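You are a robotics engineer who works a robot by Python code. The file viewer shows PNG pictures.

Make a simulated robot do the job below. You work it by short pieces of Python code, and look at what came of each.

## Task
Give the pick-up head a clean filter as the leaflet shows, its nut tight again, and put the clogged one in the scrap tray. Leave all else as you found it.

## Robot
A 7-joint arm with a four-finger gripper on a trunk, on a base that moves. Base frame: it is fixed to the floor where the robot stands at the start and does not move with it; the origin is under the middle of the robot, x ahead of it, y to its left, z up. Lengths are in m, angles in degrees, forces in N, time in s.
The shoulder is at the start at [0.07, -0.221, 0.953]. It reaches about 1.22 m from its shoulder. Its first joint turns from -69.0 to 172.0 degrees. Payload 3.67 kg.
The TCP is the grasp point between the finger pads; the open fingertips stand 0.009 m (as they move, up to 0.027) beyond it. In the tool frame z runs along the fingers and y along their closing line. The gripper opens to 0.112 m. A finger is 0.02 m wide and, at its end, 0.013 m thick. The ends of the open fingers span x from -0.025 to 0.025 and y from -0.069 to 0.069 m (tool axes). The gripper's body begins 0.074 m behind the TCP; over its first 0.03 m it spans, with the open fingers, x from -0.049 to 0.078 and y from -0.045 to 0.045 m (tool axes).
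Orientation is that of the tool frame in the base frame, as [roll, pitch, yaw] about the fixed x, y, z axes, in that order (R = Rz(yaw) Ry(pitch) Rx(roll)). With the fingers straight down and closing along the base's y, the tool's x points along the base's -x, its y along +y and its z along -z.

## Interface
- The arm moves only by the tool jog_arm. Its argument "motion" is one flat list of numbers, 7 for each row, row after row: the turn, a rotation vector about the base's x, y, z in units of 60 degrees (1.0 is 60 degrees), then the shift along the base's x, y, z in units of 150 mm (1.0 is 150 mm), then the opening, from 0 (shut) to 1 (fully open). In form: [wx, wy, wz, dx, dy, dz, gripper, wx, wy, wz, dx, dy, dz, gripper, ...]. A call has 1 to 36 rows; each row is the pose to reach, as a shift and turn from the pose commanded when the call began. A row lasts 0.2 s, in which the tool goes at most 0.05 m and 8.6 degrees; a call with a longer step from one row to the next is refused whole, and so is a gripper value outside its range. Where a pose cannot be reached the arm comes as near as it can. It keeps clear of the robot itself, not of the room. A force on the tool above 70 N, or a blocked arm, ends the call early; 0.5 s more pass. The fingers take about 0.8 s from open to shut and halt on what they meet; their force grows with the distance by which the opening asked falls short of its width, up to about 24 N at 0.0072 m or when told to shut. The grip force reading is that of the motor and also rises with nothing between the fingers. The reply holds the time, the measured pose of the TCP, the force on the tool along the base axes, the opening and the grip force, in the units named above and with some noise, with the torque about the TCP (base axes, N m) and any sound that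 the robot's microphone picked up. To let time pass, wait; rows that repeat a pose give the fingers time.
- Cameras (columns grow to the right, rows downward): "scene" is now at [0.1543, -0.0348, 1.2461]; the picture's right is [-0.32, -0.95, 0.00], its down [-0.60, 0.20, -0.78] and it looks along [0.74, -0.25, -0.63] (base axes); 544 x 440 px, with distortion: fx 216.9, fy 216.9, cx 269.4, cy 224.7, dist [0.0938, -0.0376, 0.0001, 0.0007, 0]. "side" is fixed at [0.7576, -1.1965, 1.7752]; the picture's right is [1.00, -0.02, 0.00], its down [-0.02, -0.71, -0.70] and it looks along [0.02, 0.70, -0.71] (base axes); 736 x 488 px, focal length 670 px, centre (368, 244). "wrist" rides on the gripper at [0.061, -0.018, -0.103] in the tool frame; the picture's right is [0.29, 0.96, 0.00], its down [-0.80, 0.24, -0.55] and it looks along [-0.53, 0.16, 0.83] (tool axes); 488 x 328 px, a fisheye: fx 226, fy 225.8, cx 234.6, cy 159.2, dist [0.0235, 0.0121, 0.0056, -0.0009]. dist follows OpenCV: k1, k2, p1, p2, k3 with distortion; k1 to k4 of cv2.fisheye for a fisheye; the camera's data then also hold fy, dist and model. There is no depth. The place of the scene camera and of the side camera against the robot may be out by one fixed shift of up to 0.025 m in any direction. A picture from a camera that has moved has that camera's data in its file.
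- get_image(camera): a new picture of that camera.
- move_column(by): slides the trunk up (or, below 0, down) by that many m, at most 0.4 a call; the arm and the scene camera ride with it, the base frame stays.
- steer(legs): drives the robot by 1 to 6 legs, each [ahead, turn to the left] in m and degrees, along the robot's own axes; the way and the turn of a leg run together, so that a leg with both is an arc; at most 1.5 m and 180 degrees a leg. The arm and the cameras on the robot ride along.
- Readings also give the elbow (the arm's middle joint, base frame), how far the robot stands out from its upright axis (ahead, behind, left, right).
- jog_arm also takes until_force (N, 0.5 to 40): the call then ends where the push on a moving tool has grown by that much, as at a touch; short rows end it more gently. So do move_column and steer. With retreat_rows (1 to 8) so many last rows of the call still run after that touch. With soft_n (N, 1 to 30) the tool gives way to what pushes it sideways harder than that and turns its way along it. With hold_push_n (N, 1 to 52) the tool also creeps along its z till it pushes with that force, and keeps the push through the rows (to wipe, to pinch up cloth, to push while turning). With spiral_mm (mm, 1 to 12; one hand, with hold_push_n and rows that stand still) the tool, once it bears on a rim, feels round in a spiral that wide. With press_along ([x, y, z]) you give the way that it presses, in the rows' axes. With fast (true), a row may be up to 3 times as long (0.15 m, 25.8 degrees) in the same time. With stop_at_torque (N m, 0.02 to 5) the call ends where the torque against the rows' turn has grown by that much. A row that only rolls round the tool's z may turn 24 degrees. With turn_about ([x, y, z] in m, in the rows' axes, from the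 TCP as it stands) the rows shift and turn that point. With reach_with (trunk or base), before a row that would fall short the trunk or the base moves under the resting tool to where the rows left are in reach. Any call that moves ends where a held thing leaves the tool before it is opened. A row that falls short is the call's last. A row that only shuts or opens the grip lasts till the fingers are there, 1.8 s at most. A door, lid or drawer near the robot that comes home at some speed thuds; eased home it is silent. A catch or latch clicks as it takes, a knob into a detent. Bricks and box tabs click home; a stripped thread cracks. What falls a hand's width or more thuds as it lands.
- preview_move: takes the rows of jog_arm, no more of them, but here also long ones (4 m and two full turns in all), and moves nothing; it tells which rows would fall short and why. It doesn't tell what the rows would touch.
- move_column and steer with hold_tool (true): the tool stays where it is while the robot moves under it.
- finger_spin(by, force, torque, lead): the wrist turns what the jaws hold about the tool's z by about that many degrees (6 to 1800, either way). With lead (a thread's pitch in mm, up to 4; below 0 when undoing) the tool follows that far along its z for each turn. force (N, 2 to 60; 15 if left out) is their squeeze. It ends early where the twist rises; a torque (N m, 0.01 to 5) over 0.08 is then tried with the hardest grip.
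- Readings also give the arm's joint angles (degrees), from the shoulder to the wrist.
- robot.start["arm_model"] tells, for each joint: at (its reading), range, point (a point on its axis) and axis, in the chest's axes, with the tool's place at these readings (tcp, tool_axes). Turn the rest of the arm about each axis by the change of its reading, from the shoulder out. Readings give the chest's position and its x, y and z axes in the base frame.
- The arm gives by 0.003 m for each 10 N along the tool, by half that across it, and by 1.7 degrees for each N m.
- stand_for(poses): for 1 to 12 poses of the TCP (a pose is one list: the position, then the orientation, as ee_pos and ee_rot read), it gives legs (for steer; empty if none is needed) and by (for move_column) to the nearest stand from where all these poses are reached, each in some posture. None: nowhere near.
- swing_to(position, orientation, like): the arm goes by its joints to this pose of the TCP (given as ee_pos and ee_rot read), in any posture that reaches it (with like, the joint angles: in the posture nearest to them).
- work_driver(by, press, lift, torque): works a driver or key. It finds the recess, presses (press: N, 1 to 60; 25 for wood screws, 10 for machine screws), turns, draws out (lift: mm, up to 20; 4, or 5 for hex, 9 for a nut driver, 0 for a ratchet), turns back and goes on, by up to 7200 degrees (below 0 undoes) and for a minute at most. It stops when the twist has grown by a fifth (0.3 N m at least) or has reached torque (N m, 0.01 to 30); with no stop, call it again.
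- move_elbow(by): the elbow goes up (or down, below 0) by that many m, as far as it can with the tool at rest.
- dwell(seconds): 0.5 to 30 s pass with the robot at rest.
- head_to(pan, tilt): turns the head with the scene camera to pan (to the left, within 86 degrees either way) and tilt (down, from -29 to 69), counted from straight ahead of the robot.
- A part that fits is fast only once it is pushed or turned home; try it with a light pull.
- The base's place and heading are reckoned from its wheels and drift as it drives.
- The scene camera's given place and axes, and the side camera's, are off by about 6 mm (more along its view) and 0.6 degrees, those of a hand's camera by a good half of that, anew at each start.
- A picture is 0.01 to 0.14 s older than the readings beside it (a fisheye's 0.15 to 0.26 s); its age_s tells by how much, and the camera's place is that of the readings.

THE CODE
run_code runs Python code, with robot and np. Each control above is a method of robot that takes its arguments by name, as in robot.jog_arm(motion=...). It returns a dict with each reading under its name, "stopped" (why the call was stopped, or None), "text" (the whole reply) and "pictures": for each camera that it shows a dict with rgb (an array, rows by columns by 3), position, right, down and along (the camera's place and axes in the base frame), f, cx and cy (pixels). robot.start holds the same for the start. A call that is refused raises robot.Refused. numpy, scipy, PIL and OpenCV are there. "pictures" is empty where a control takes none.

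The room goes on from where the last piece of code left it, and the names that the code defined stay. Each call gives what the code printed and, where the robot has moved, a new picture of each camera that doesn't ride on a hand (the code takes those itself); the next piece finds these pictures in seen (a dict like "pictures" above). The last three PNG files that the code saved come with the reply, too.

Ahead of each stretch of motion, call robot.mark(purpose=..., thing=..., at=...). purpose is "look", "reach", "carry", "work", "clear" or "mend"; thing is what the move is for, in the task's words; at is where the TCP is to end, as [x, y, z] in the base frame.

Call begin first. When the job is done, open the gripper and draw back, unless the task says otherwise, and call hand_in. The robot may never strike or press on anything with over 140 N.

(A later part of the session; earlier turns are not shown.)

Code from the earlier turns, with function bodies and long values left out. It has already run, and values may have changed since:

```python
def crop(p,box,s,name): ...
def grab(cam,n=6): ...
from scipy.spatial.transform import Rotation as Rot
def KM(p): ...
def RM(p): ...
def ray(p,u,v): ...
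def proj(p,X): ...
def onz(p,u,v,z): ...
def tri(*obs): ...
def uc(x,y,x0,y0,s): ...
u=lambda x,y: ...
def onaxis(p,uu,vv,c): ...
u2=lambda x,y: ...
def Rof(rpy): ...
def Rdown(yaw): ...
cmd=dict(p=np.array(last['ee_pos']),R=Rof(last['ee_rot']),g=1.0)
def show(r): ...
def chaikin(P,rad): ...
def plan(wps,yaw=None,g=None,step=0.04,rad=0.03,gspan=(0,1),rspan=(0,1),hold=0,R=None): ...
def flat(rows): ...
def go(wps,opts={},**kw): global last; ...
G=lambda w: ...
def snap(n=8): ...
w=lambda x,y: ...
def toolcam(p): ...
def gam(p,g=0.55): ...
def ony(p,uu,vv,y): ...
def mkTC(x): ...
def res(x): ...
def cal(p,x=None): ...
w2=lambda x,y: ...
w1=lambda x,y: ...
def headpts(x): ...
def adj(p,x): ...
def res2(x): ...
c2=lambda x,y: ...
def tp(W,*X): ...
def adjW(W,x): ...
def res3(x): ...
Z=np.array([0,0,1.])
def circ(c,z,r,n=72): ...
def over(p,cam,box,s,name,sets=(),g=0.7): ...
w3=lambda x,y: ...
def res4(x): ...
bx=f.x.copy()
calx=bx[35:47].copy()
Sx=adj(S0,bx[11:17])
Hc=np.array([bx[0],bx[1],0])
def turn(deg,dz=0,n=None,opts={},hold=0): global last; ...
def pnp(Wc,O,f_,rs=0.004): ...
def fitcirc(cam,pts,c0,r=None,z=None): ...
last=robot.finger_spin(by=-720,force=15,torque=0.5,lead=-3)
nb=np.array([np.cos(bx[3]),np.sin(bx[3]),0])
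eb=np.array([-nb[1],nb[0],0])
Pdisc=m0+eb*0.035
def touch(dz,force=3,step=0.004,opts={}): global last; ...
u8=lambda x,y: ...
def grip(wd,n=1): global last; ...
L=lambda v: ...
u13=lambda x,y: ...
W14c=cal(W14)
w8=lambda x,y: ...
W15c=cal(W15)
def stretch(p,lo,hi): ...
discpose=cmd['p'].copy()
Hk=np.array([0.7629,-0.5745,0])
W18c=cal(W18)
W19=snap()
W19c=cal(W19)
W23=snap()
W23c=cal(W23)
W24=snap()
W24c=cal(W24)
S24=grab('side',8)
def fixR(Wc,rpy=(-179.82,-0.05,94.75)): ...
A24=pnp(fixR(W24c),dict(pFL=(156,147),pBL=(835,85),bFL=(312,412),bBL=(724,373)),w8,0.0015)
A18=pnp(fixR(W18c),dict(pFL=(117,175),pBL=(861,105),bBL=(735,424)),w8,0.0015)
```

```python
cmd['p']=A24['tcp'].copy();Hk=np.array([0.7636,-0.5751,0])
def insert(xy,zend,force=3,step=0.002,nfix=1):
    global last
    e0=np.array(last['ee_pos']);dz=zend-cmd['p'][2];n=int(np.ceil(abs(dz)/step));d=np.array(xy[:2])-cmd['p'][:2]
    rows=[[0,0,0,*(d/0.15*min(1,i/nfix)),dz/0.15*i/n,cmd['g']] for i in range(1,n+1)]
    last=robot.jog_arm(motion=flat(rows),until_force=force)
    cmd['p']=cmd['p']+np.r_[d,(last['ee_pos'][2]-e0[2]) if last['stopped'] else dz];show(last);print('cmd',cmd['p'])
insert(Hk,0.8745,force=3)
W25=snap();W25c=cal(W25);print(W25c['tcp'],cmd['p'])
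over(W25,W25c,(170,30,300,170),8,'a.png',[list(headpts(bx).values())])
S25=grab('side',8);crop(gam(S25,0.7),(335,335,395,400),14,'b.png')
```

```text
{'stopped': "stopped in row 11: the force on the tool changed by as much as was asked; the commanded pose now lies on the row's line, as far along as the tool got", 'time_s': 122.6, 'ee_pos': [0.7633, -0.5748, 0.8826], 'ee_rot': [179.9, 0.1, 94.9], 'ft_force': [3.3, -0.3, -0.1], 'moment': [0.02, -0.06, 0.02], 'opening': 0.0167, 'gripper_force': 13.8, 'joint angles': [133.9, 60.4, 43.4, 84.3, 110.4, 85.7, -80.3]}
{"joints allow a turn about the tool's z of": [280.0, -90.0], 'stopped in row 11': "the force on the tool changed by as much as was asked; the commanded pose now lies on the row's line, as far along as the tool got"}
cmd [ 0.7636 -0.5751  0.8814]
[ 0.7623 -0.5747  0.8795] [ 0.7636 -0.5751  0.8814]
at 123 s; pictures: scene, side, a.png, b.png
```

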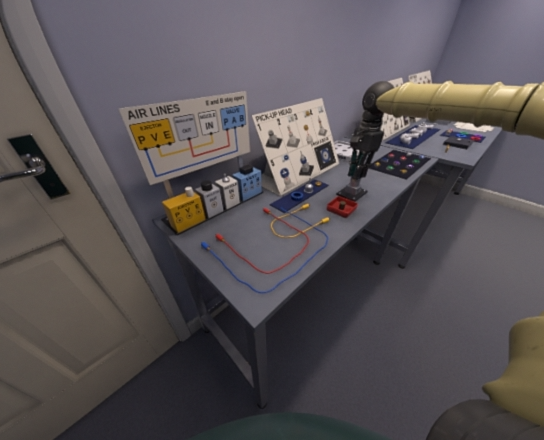

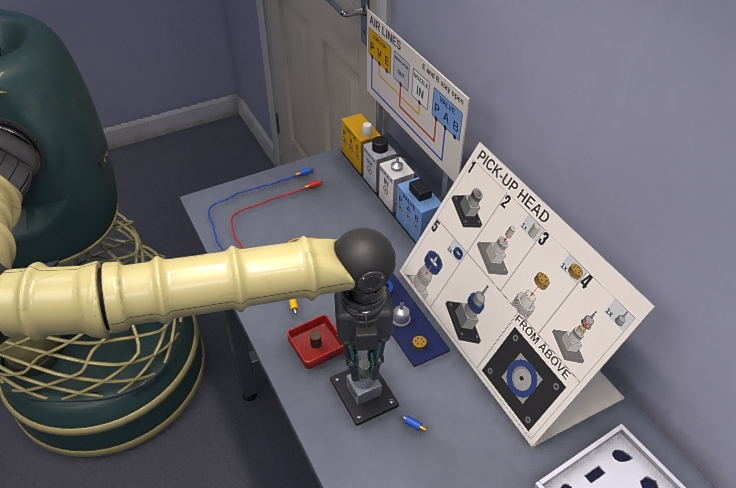

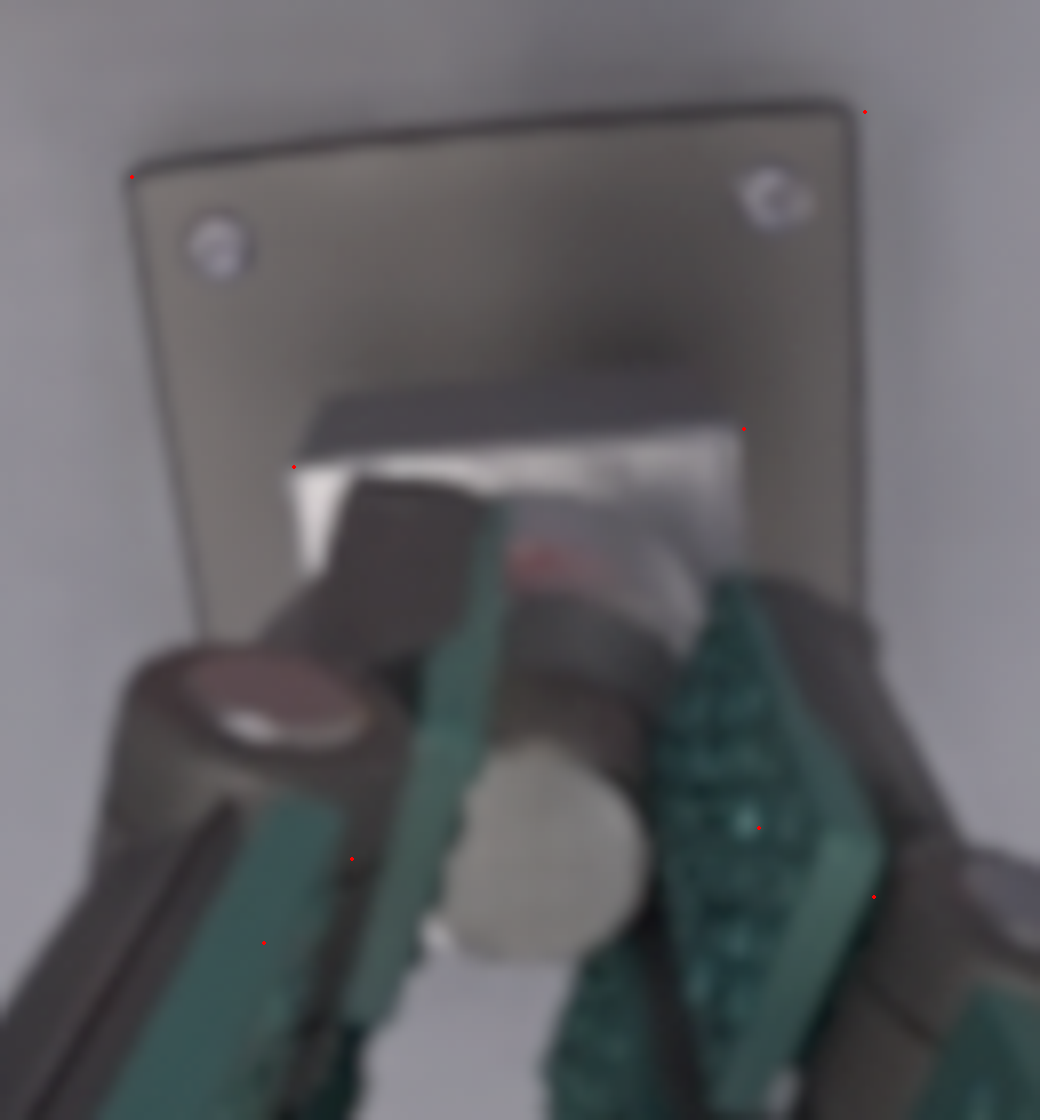

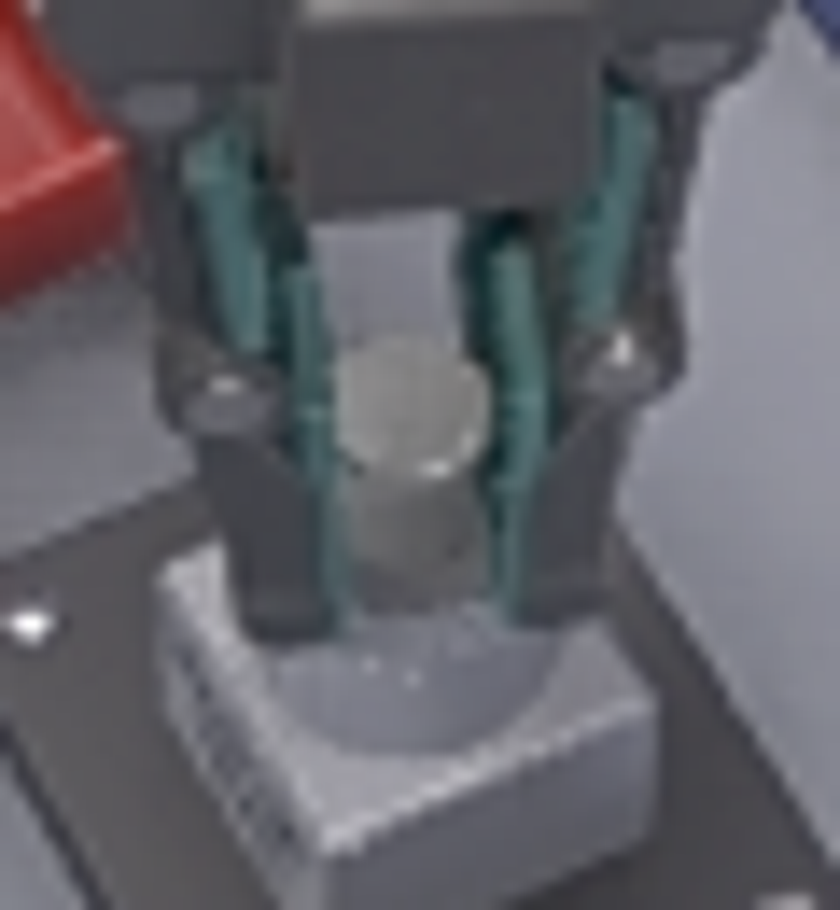

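```python
A25=pnp(fixR(W25c,(-179.95,0.05,94.75)),dict(pFL=(121,179),pBL=(856,109),bFL=(289,467),bBL=(737,425)),w8,0.0015)
robot.mark(purpose='clear',thing='the clean filter',at=L(cmd['p']))
grip(0.035,2)
W26=snap();W26c=cal(W26);print(W26c['tcp'],cmd['p'])
over(W26,W26c,(170,30,300,170),8,'a.png',[])
S26=grab('side',8);crop(gam(S26,0.7),(345,355,385,400),24,'b.png')
```

```text
pnp [ 0.0008  0.0001  0.      0.0002 -0.0004 -0.0006] 2.0 tcp [ 0.7631 -0.5746  0.8795] [-179.9747    0.0409   94.7144]
{'stopped': None, 'time_s': 123.4, 'ee_pos': [0.7629, -0.5757, 0.882], 'ee_rot': [179.9, 0.0, 94.9], 'ft_force': [0.3, -0.1, 0.1], 'moment': [0.0, 0.01, 0.01], 'opening': 0.0343, 'gripper_force': 0.0, 'joint angles': [134.0, 60.5, 43.4, 84.3, 110.4, 85.7, -80.4]}
{'mean force': [0.64, -0.01, -0.14], "joints allow a turn about the tool's z of": [280.0, -90.0]}
[ 0.7627 -0.5748  0.8806] [ 0.7636 -0.5751  0.8814]
at 123 s; pictures: scene, side, a.png, b.png
```

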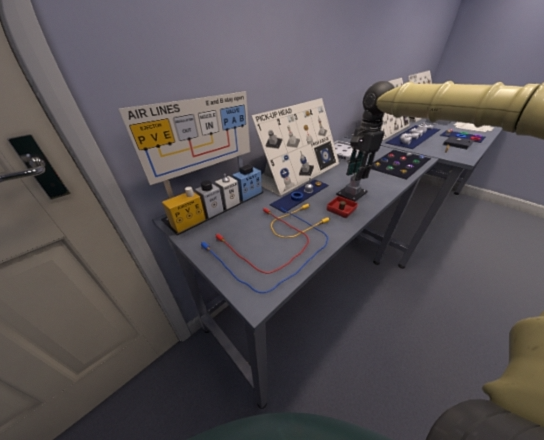

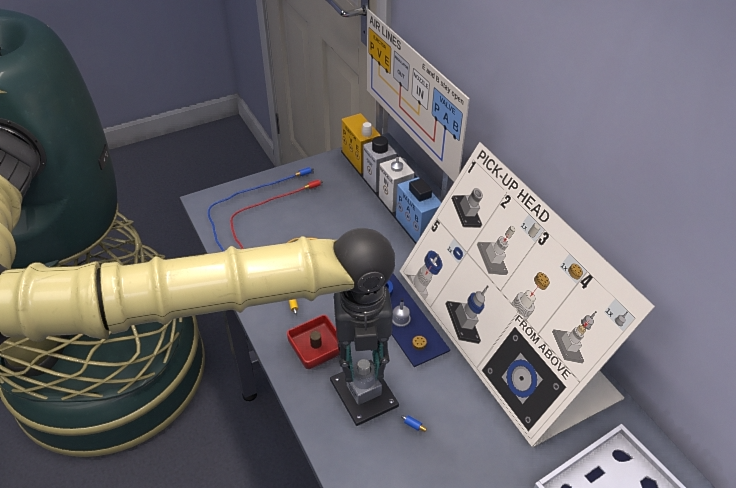

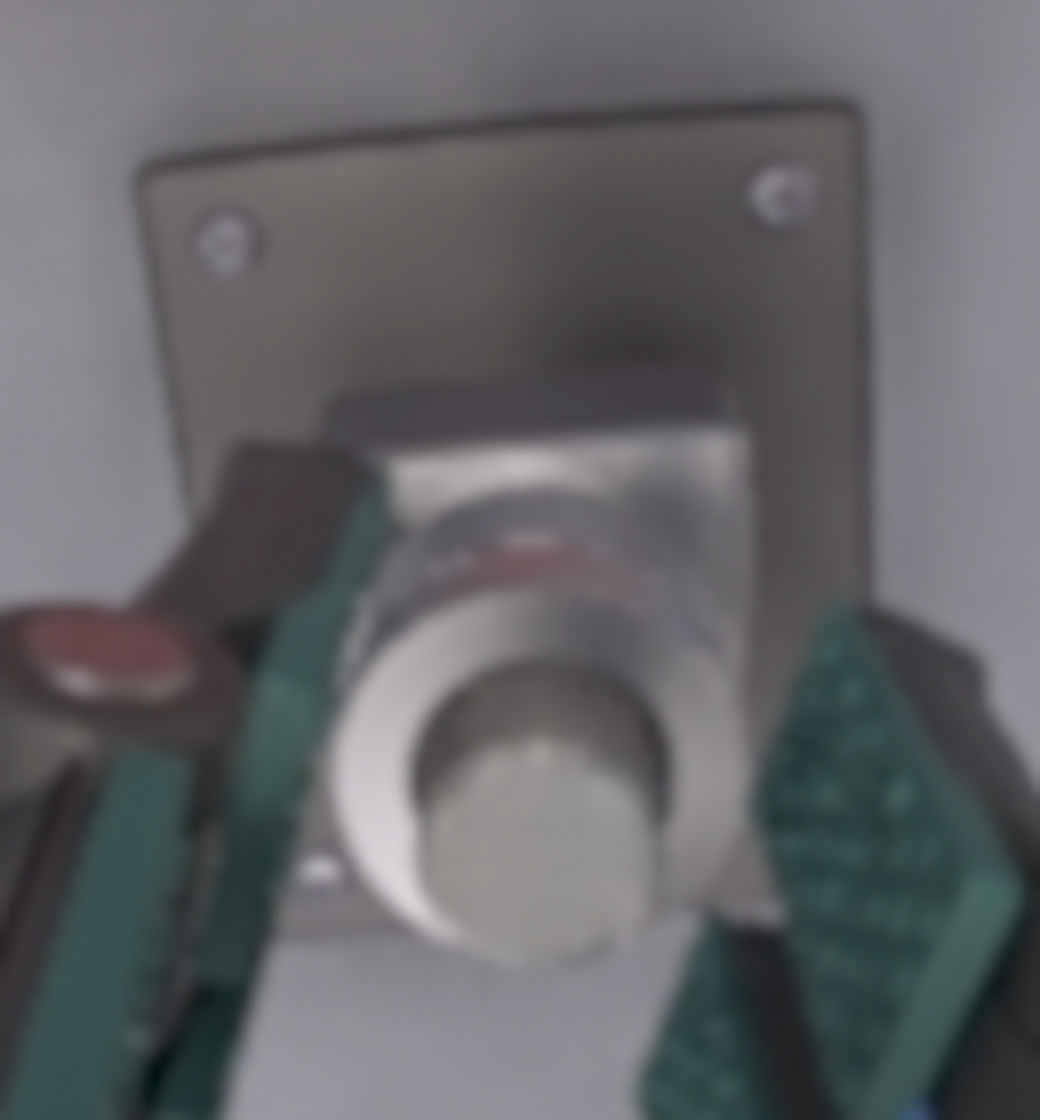

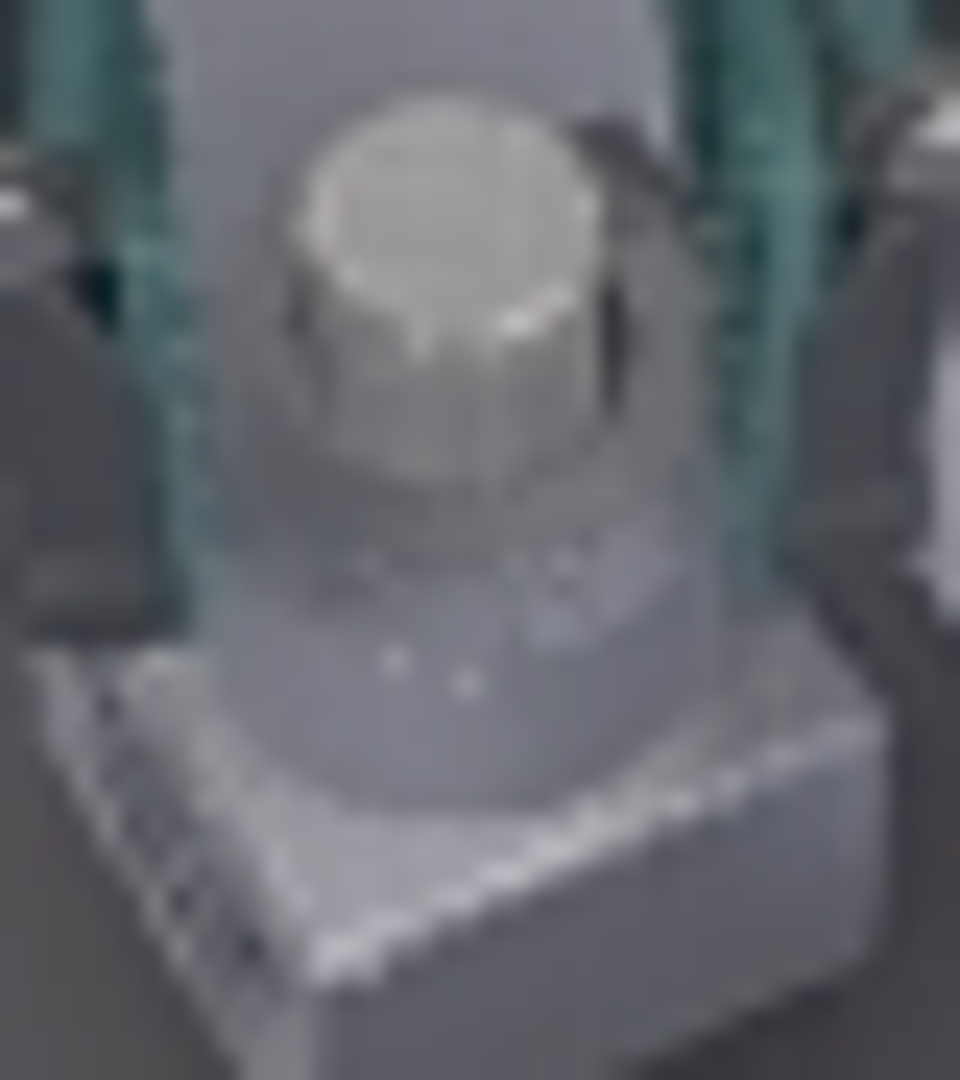

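```python
A26=pnp(fixR(W26c,(-179.95,0.0,94.75)),dict(pFL=(129,175),pBL=(865,106),bBL=(746,421)),w8,0.0015)
cmd['p']=A26['tcp'].copy()
robot.mark(purpose='reach',thing='the brass cap',at=L(discpose))
Pd=Pdisc+np.array([0.0003,-0.0002,0])
go([cmd['p']+Z*0.04,Pd+Z*0.905,Pd+Z*0.812],rad=0.03,step=0.03,hold=2)
W27=snap();W27c=cal(W27);print(W27c['tcp'],cmd['p'])
over(W27,W27c,(170,30,300,170),8,'a.png',[circ(W27c['tcp'],W27c['tcp'][2]-0.017,0.0122)])
S27=grab('side',10);crop(gam(S27,0.7),(345,355,385,400),24,'b.png')
```

```text
pnp [-0.0002 -0.0006 -0.0013  0.0001 -0.0001 -0.0004] 1.0 tcp [ 0.7626 -0.5753  0.8793] [-179.9581   -0.0058   94.7296]
{'stopped': None, 'time_s': 126.1, 'ee_pos': [0.8609, -0.4802, 0.8147], 'ee_rot': [-179.7, 0.1, 94.8], 'ft_force': [-0.6, 0.0, 0.4], 'moment': [-0.02, 0.0, -0.03], 'opening': 0.0343, 'gripper_force': 0.1, 'joint angles': [121.2, 47.6, 46.6, 75.5, 115.1, 77.9, -77.7]}
{'mean force': [0.11, 0.14, 0.15], "joints allow a turn about the tool's z of": [270.0, -90.0]}
[ 0.8609 -0.4802  0.8122] [ 0.8599 -0.4798  0.812 ]
at 126 s; pictures: scene, side, a.png, b.png
```

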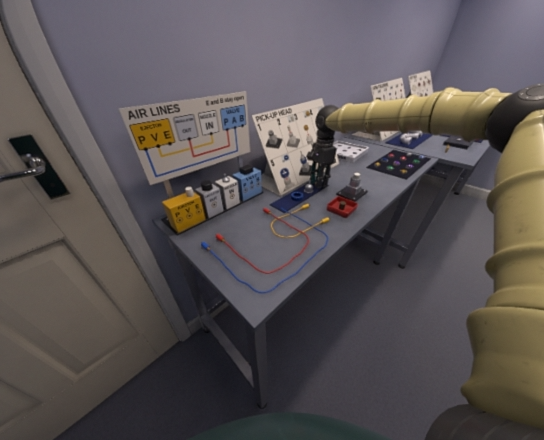

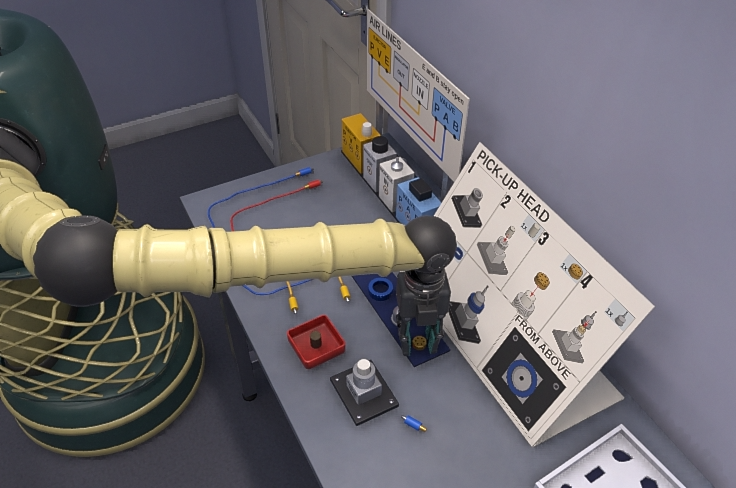

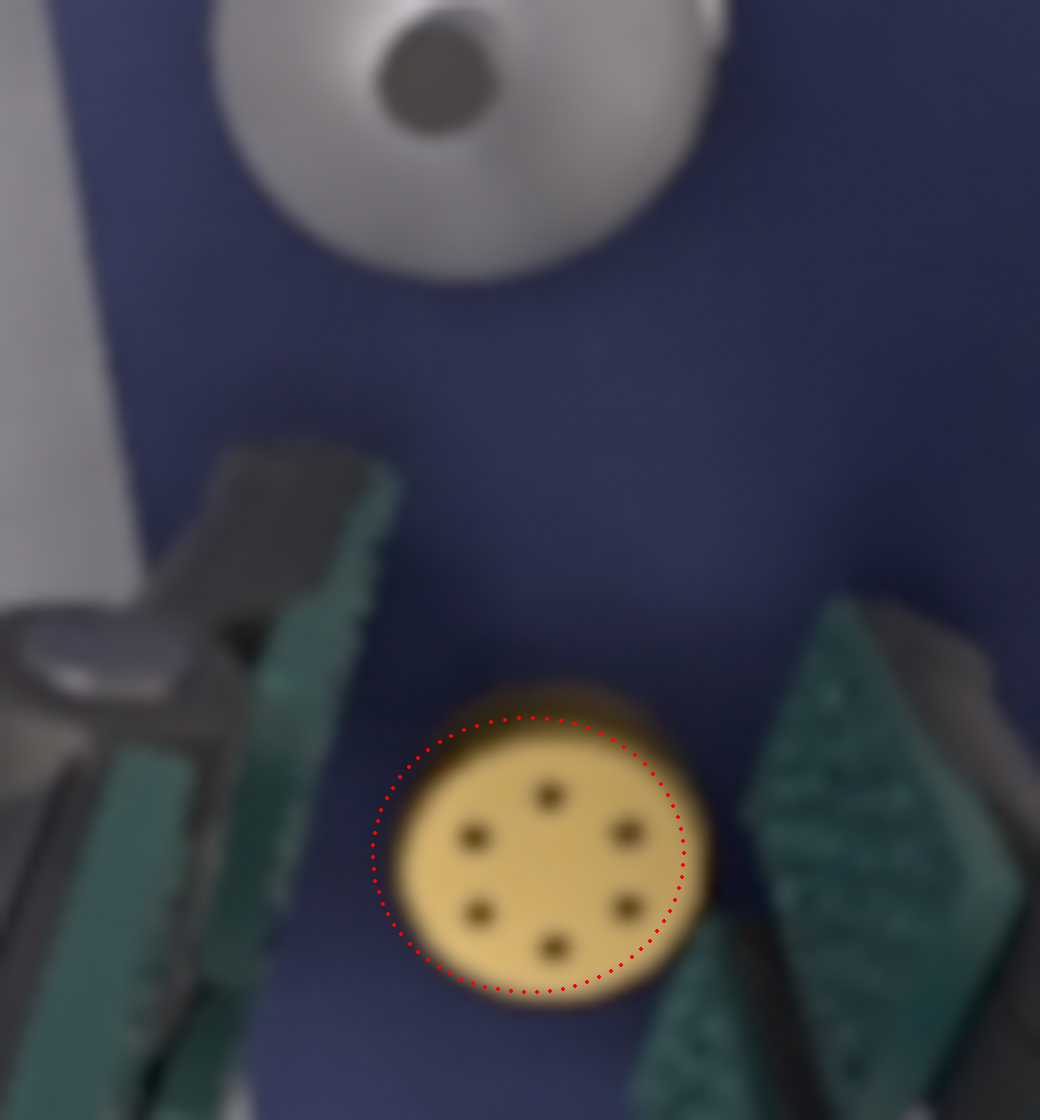

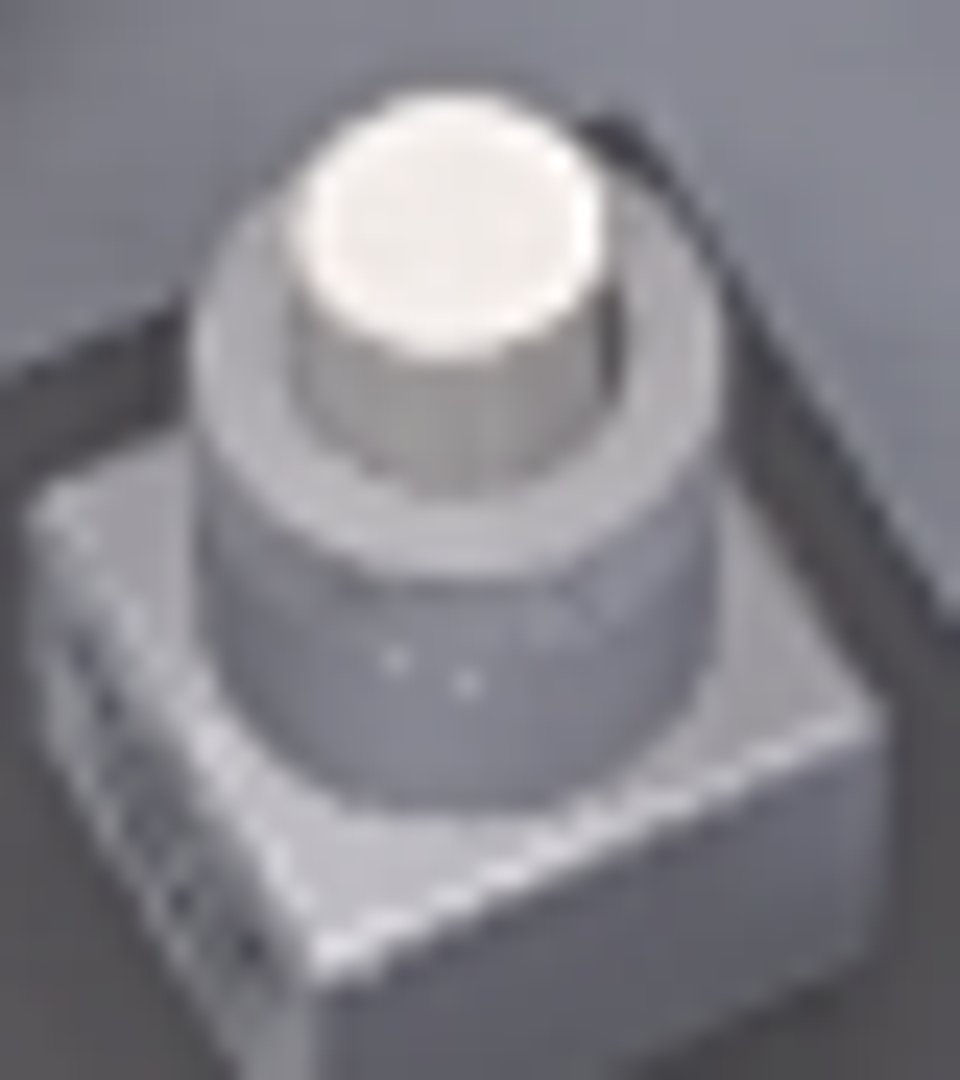

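```python
Tc=mkTC(calx)
href=[(517,781),(600,822),(601,901),(526,942),(448,905),(442,826)];hnow=[(549,796),(628,832),(628,908),(554,948),(479,914),(474,837)]
def holes(h,z):
    P=np.array([onz(Tc,*w8(*q),z) for q in h]);c=P.mean(0);return c,np.linalg.norm(P-c,axis=1).mean()
print(holes(href,0.0165));print([holes(hnow,z) for z in(0.018,0.0195,0.021)])
c,_=holes(hnow,0.0197);d=W27c['Rt']@np.r_[c[:2]-holes(href,0.0165)[0][:2],0];d[2]=-0.0013;print(d)
go([cmd['p']+d],g=G(0.031))
grip(0.0175,2)
W28=snap();W28c=cal(W28);print(W28c['tcp'],cmd['p'])
over(W28,W28c,(170,30,300,170),8,'a.png',[circ(W28c['tcp'],W28c['tcp'][2]-0.017,0.0122)])
```

```text
(array([-0.0001, -0.0004,  0.0165]), np.float64(0.007070064936904274))
[(array([-0.0011,  0.0023,  0.018 ]), np.float64(0.006922121802852237)), (array([-0.0018,  0.0026,  0.0195]), np.float64(0.007004389911685741)), (array([-0.0026,  0.0029,  0.021 ]), np.float64(0.007086658020519244))]
[ 0.0032 -0.0015 -0.0013]
{'stopped': None, 'time_s': 127.1, 'ee_pos': [0.8637, -0.4823, 0.8133], 'ee_rot': [-179.7, 0.1, 94.8], 'ft_force': [-0.4, -0.9, 0.4], 'moment': [-0.02, 0.03, 0.02], 'opening': 0.03, 'gripper_force': 0.1, 'joint angles': [120.9, 47.4, 46.7, 74.9, 115.2, 77.9, -78.0]}
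{"joints allow a turn about the tool's z of": [270.0, -90.0]}
{'stopped': None, 'time_s': 128.0, 'ee_pos': [0.8636, -0.4823, 0.8137], 'ee_rot': [-179.7, 0.1, 94.8], 'ft_force': [0.2, -0.3, 1.9], 'moment': [-0.01, -0.02, 0.0], 'opening': 0.0225, 'gripper_force': 14.4, 'joint angles': [120.9, 47.4, 46.7, 74.9, 115.2, 77.9, -78.1]}
{'mean force': [-0.18, -0.14, 0.58], "joints allow a turn about the tool's z of": [270.0, -90.0]}
[ 0.8628 -0.4796  0.8121] [ 0.8631 -0.4813  0.8107]
at 128 s; pictures: scene, side, a.png
```

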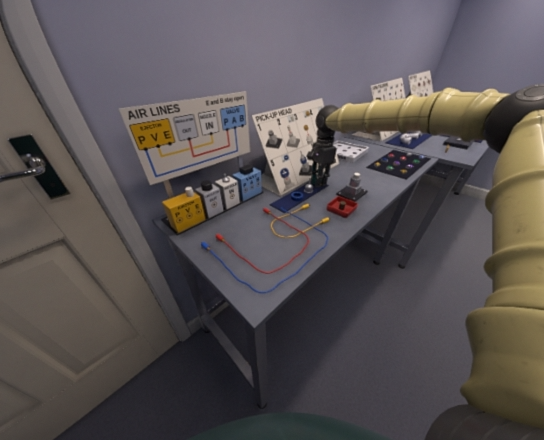

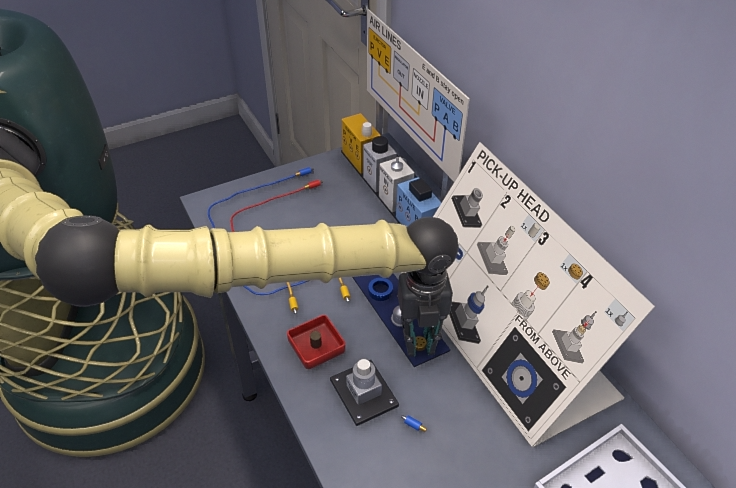

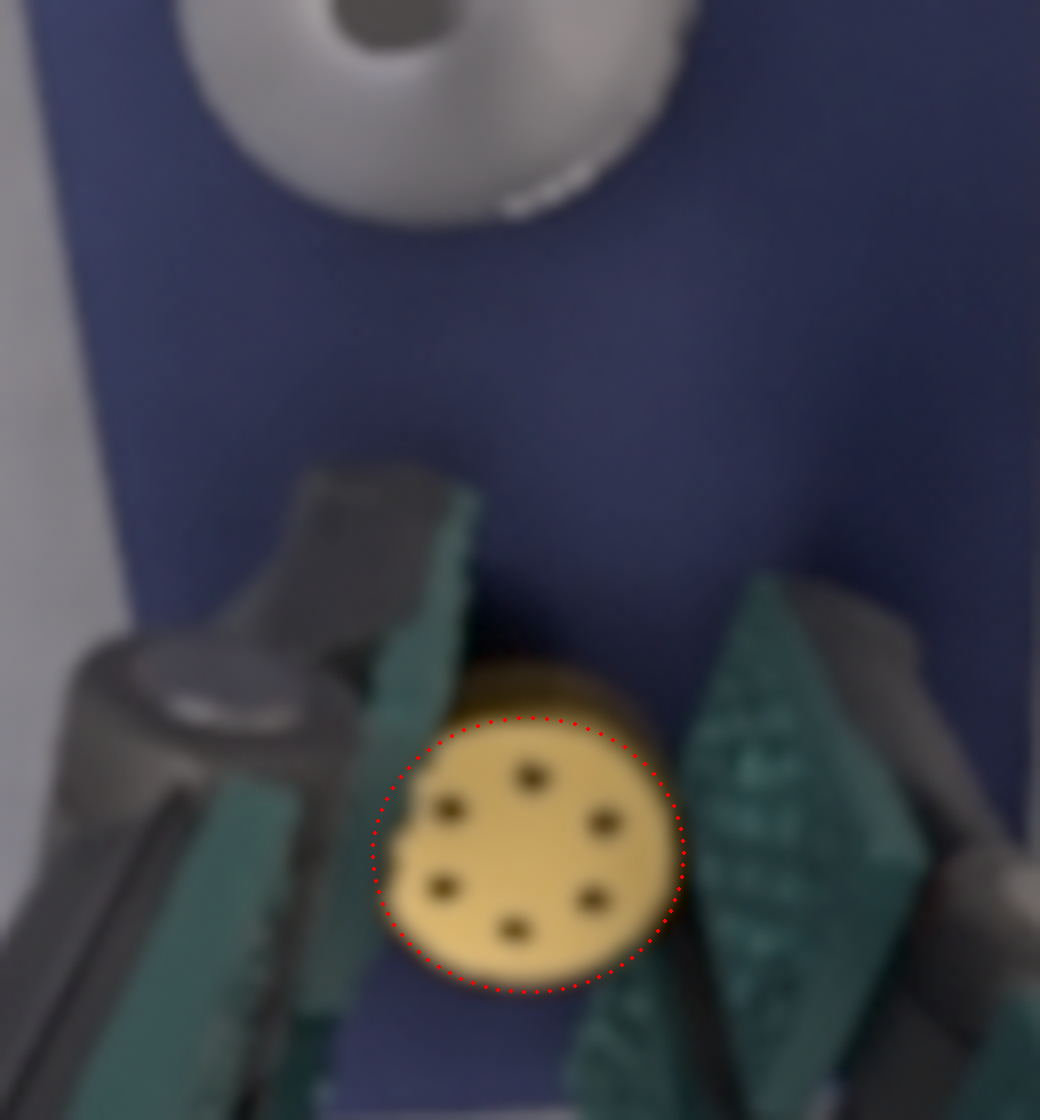

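```python
robot.mark(purpose='carry',thing='the brass cap, onto the clean filter',at=L(Hk+Z*0.8835))
Hk=np.array([0.7634,-0.5750,0])
go([cmd['p']+Z*0.10,Hk+Z*0.925,Hk+Z*0.897],rad=0.03,step=0.03,hold=2)
W29=snap();W29c=cal(W29);print(W29c['tcp'],cmd['p'])
over(W29,W29c,(170,30,300,170),8,'a.png',[])
S29=grab('side',8);crop(gam(S29,0.7),(335,335,395,400),14,'b.png')
```

```text
{'stopped': None, 'time_s': 131.5, 'ee_pos': [0.7657, -0.5753, 0.8988], 'ee_rot': [-179.7, 0.0, 94.8], 'ft_force': [0.7, -0.2, -0.6], 'moment': [-0.01, 0.01, -0.03], 'opening': 0.0225, 'gripper_force': 13.5, 'joint angles': [134.0, 59.8, 44.5, 82.9, 111.0, 87.5, -80.9]}
{'mean force': [-0.1, 0.25, -0.02], "joints allow a turn about the tool's z of": [280.0, -90.0]}
[ 0.7658 -0.5743  0.8988] [ 0.7634 -0.575   0.897 ]
at 131 s; pictures: scene, side, a.png, b.png
```

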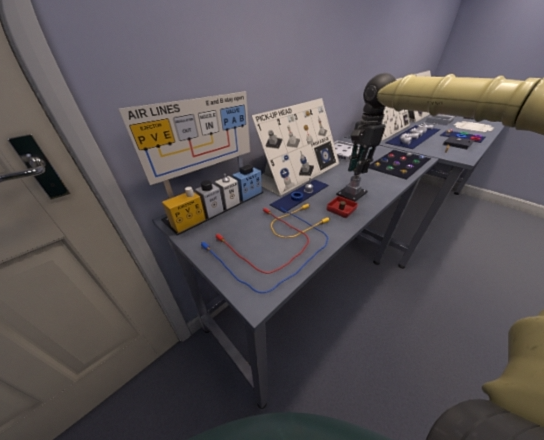

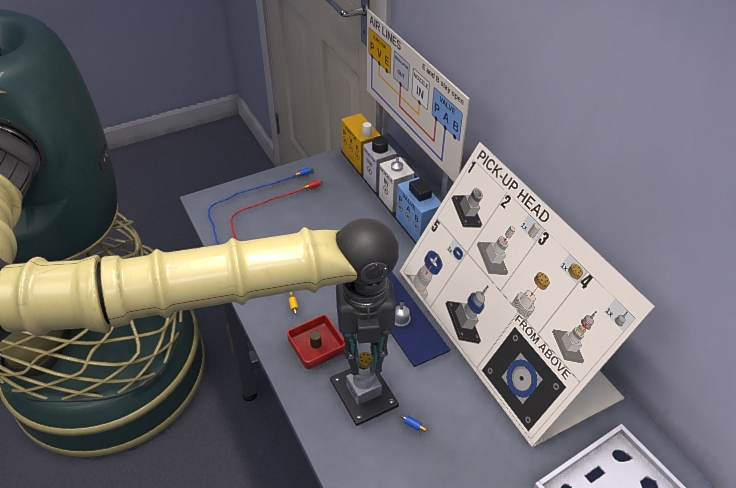

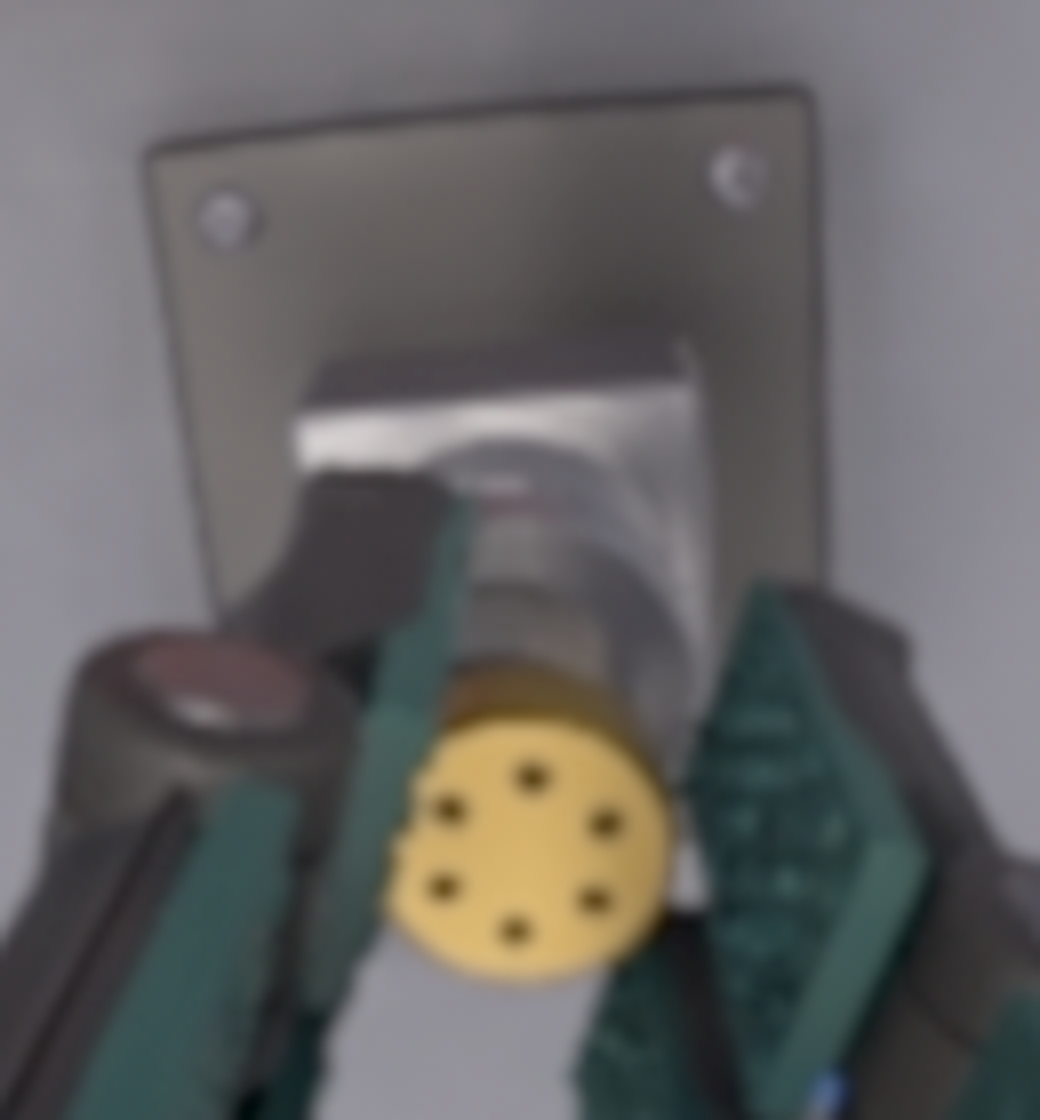

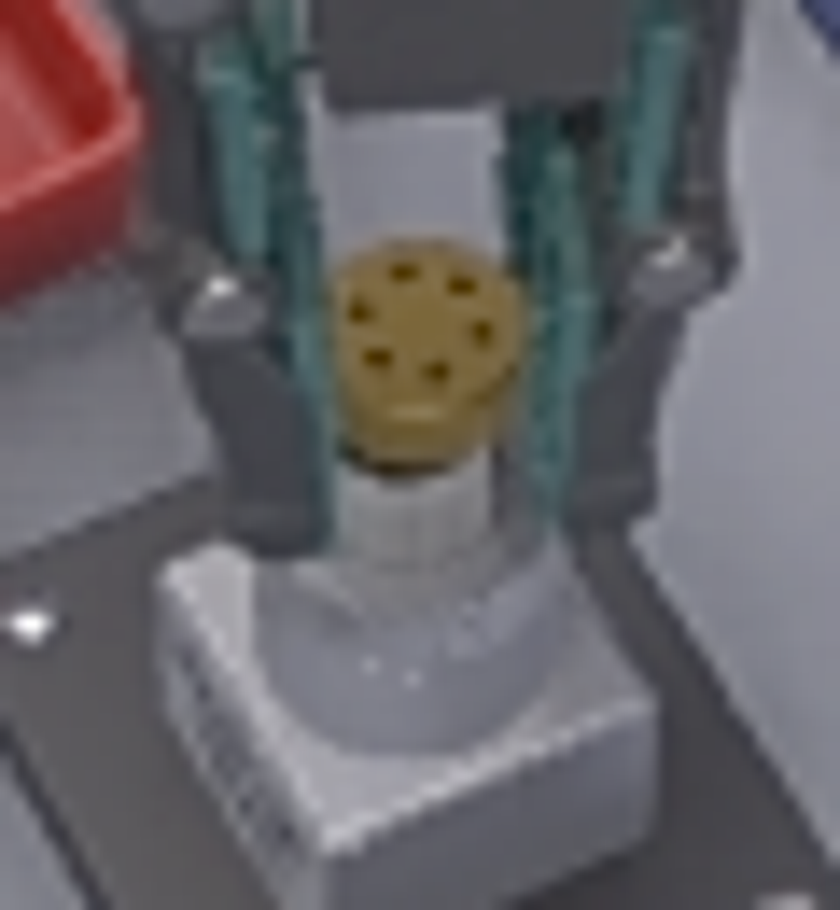

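```python
A29=pnp(fixR(W29c,(-179.75,0.0,94.7)),dict(pFL=(140,157),pBL=(813,96),bFL=(291,418),bBL=(700,381)),w8,0.0015)
print(tri((A29,*w8(523,854)),(Sx,*uc(420,321,335,335,14))))
print('filter',tri((A26,*w8(540,852)),(Sx,*u13(452,226))))
cmd['p']=A29['tcp']-np.array([0.0005,0,0])
go([[0.7631,-0.5748,0.8925]],step=0.003,hold=2)
W30=snap();W30c=cal(W30);print(W30c['tcp'],cmd['p'])
over(W30,W30c,(170,30,300,170),8,'a.png',[])
S30=grab('side',8);crop(gam(S30,0.7),(335,335,395,400),14,'b.png')
```

```text
pnp [-0.0006  0.0003 -0.0004  0.0001 -0.0002 -0.    ] 0.9 tcp [ 0.7652 -0.574   0.8984] [-179.7615   -0.0026   94.6983]
(array([ 0.7651, -0.5746,  0.8794]), [0.0001, 0.0001])
filter (array([ 0.7633, -0.5746,  0.8617]), [0.0, 0.0])
{'stopped': None, 'time_s': 132.6, 'ee_pos': [0.7636, -0.575, 0.8934], 'ee_rot': [-179.7, 0.0, 94.8], 'ft_force': [-0.1, -0.3, -0.1], 'moment': [-0.01, -0.03, 0.0], 'opening': 0.0225, 'gripper_force': 13.9, 'joint angles': [134.0, 60.2, 44.3, 83.5, 110.7, 87.2, -80.6]}
{'mean force': [0.37, -0.36, 0.23], "joints allow a turn about the tool's z of": [280.0, -90.0]}
[ 0.763  -0.5748  0.8928] [ 0.7631 -0.5748  0.8925]
at 133 s; pictures: scene, side, a.png, b.png
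```

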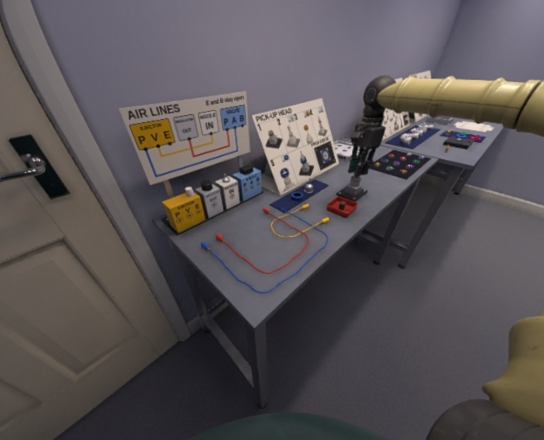

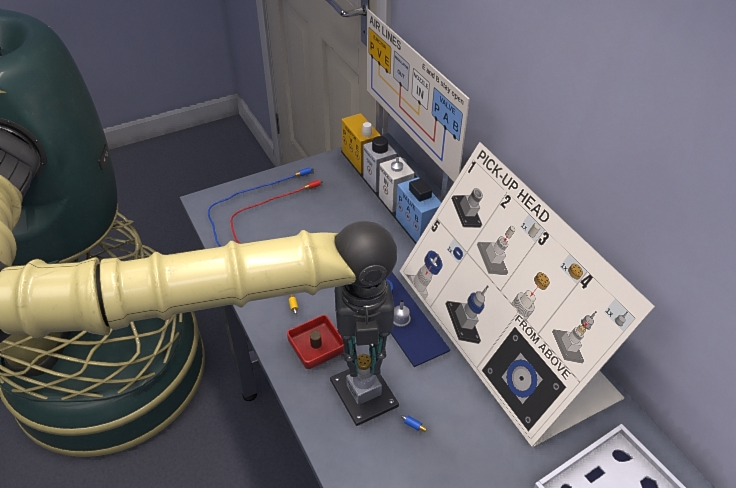

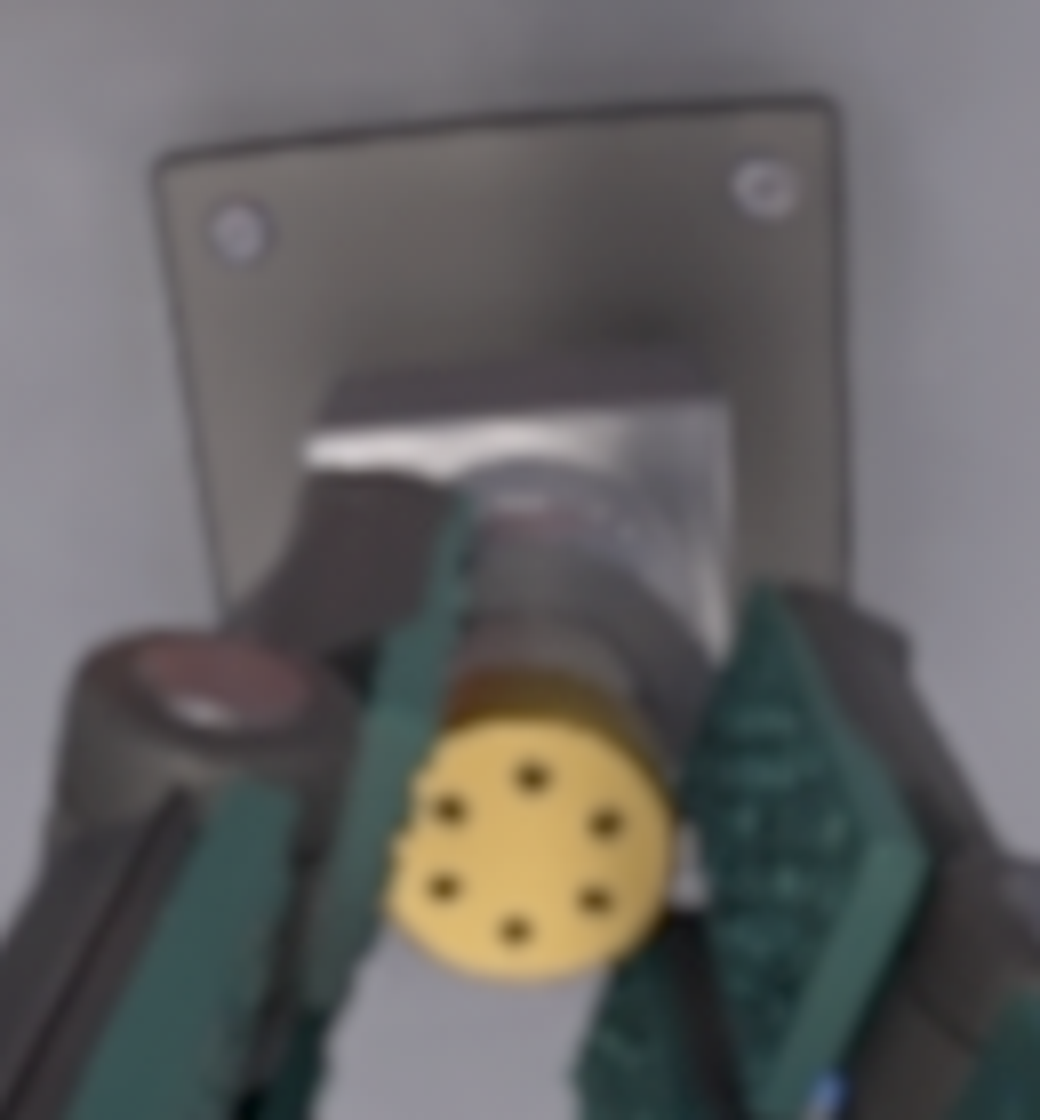

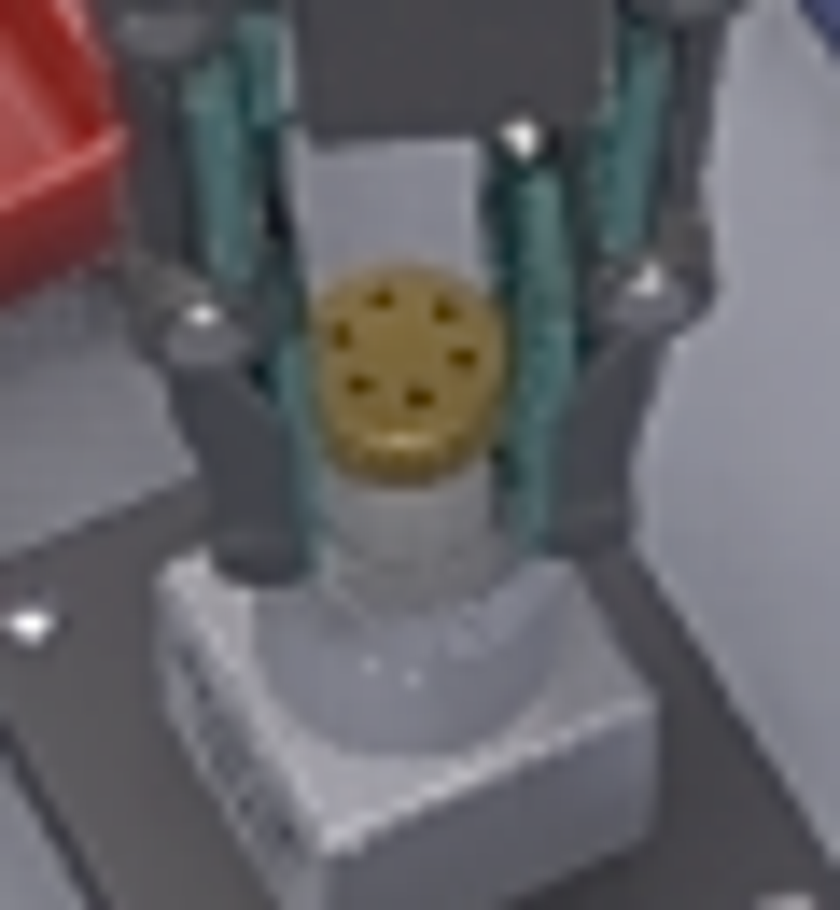

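```python
A30=pnp(fixR(W30c,(-179.75,0.0,94.7)),dict(pFL=(148,168),pBL=(841,103),bFL=(303,438),bBL=(727,399)),w8,0.0015)
X,_=tri((A30,*w8(523,854)),(Sx,*uc(401,348,335,335,14)));print(X)
d=np.array([0.7634,-0.5747])-X[:2];print(d)
assert np.abs(d).max()<0.0015
insert(cmd['p'][:2]+d,0.880,force=4,step=0.0013)
W31=snap();W31c=cal(W31);print(W31c['tcp'],cmd['p'])
over(W31,W31c,(170,30,300,170),8,'a.png',[])
S31=grab('side',8);crop(gam(S31,0.7),(345,355,385,400),24,'b.png')
```

```text
pnp [ 0.      0.0003 -0.0011  0.0001 -0.0002 -0.0003] 0.7 tcp [ 0.763  -0.5744  0.8917] [-179.7617   -0.0027   94.6804]
[ 0.7628 -0.5744  0.8739]
[ 0.0006 -0.0003]
{'stopped': "stopped in row 10: the force on the tool changed by as much as was asked; the commanded pose now lies on the row's line, as far along as the tool got", 'time_s': 135.1, 'ee_pos': [0.7638, -0.5767, 0.885], 'ee_rot': [-179.7, 0.0, 94.8], 'ft_force': [-0.4, 0.0, 0.2], 'moment': [0.0, 0.01, -0.02], 'opening': 0.0225, 'gripper_force': 13.8, 'joint angles': [133.6, 60.3, 44.2, 83.7, 110.5, 86.5, -80.6]}
{"joints allow a turn about the tool's z of": [280.0, -90.0], 'stopped in row 10': "the force on the tool changed by as much as was asked; the commanded pose now lies on the row's line, as far along as the tool got"}
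cmd [ 0.7637 -0.5751  0.8841]
[ 0.7635 -0.5746  0.8846] [ 0.7637 -0.5751  0.8841]
at 135 s; pictures: scene, side, a.png, b.png
```

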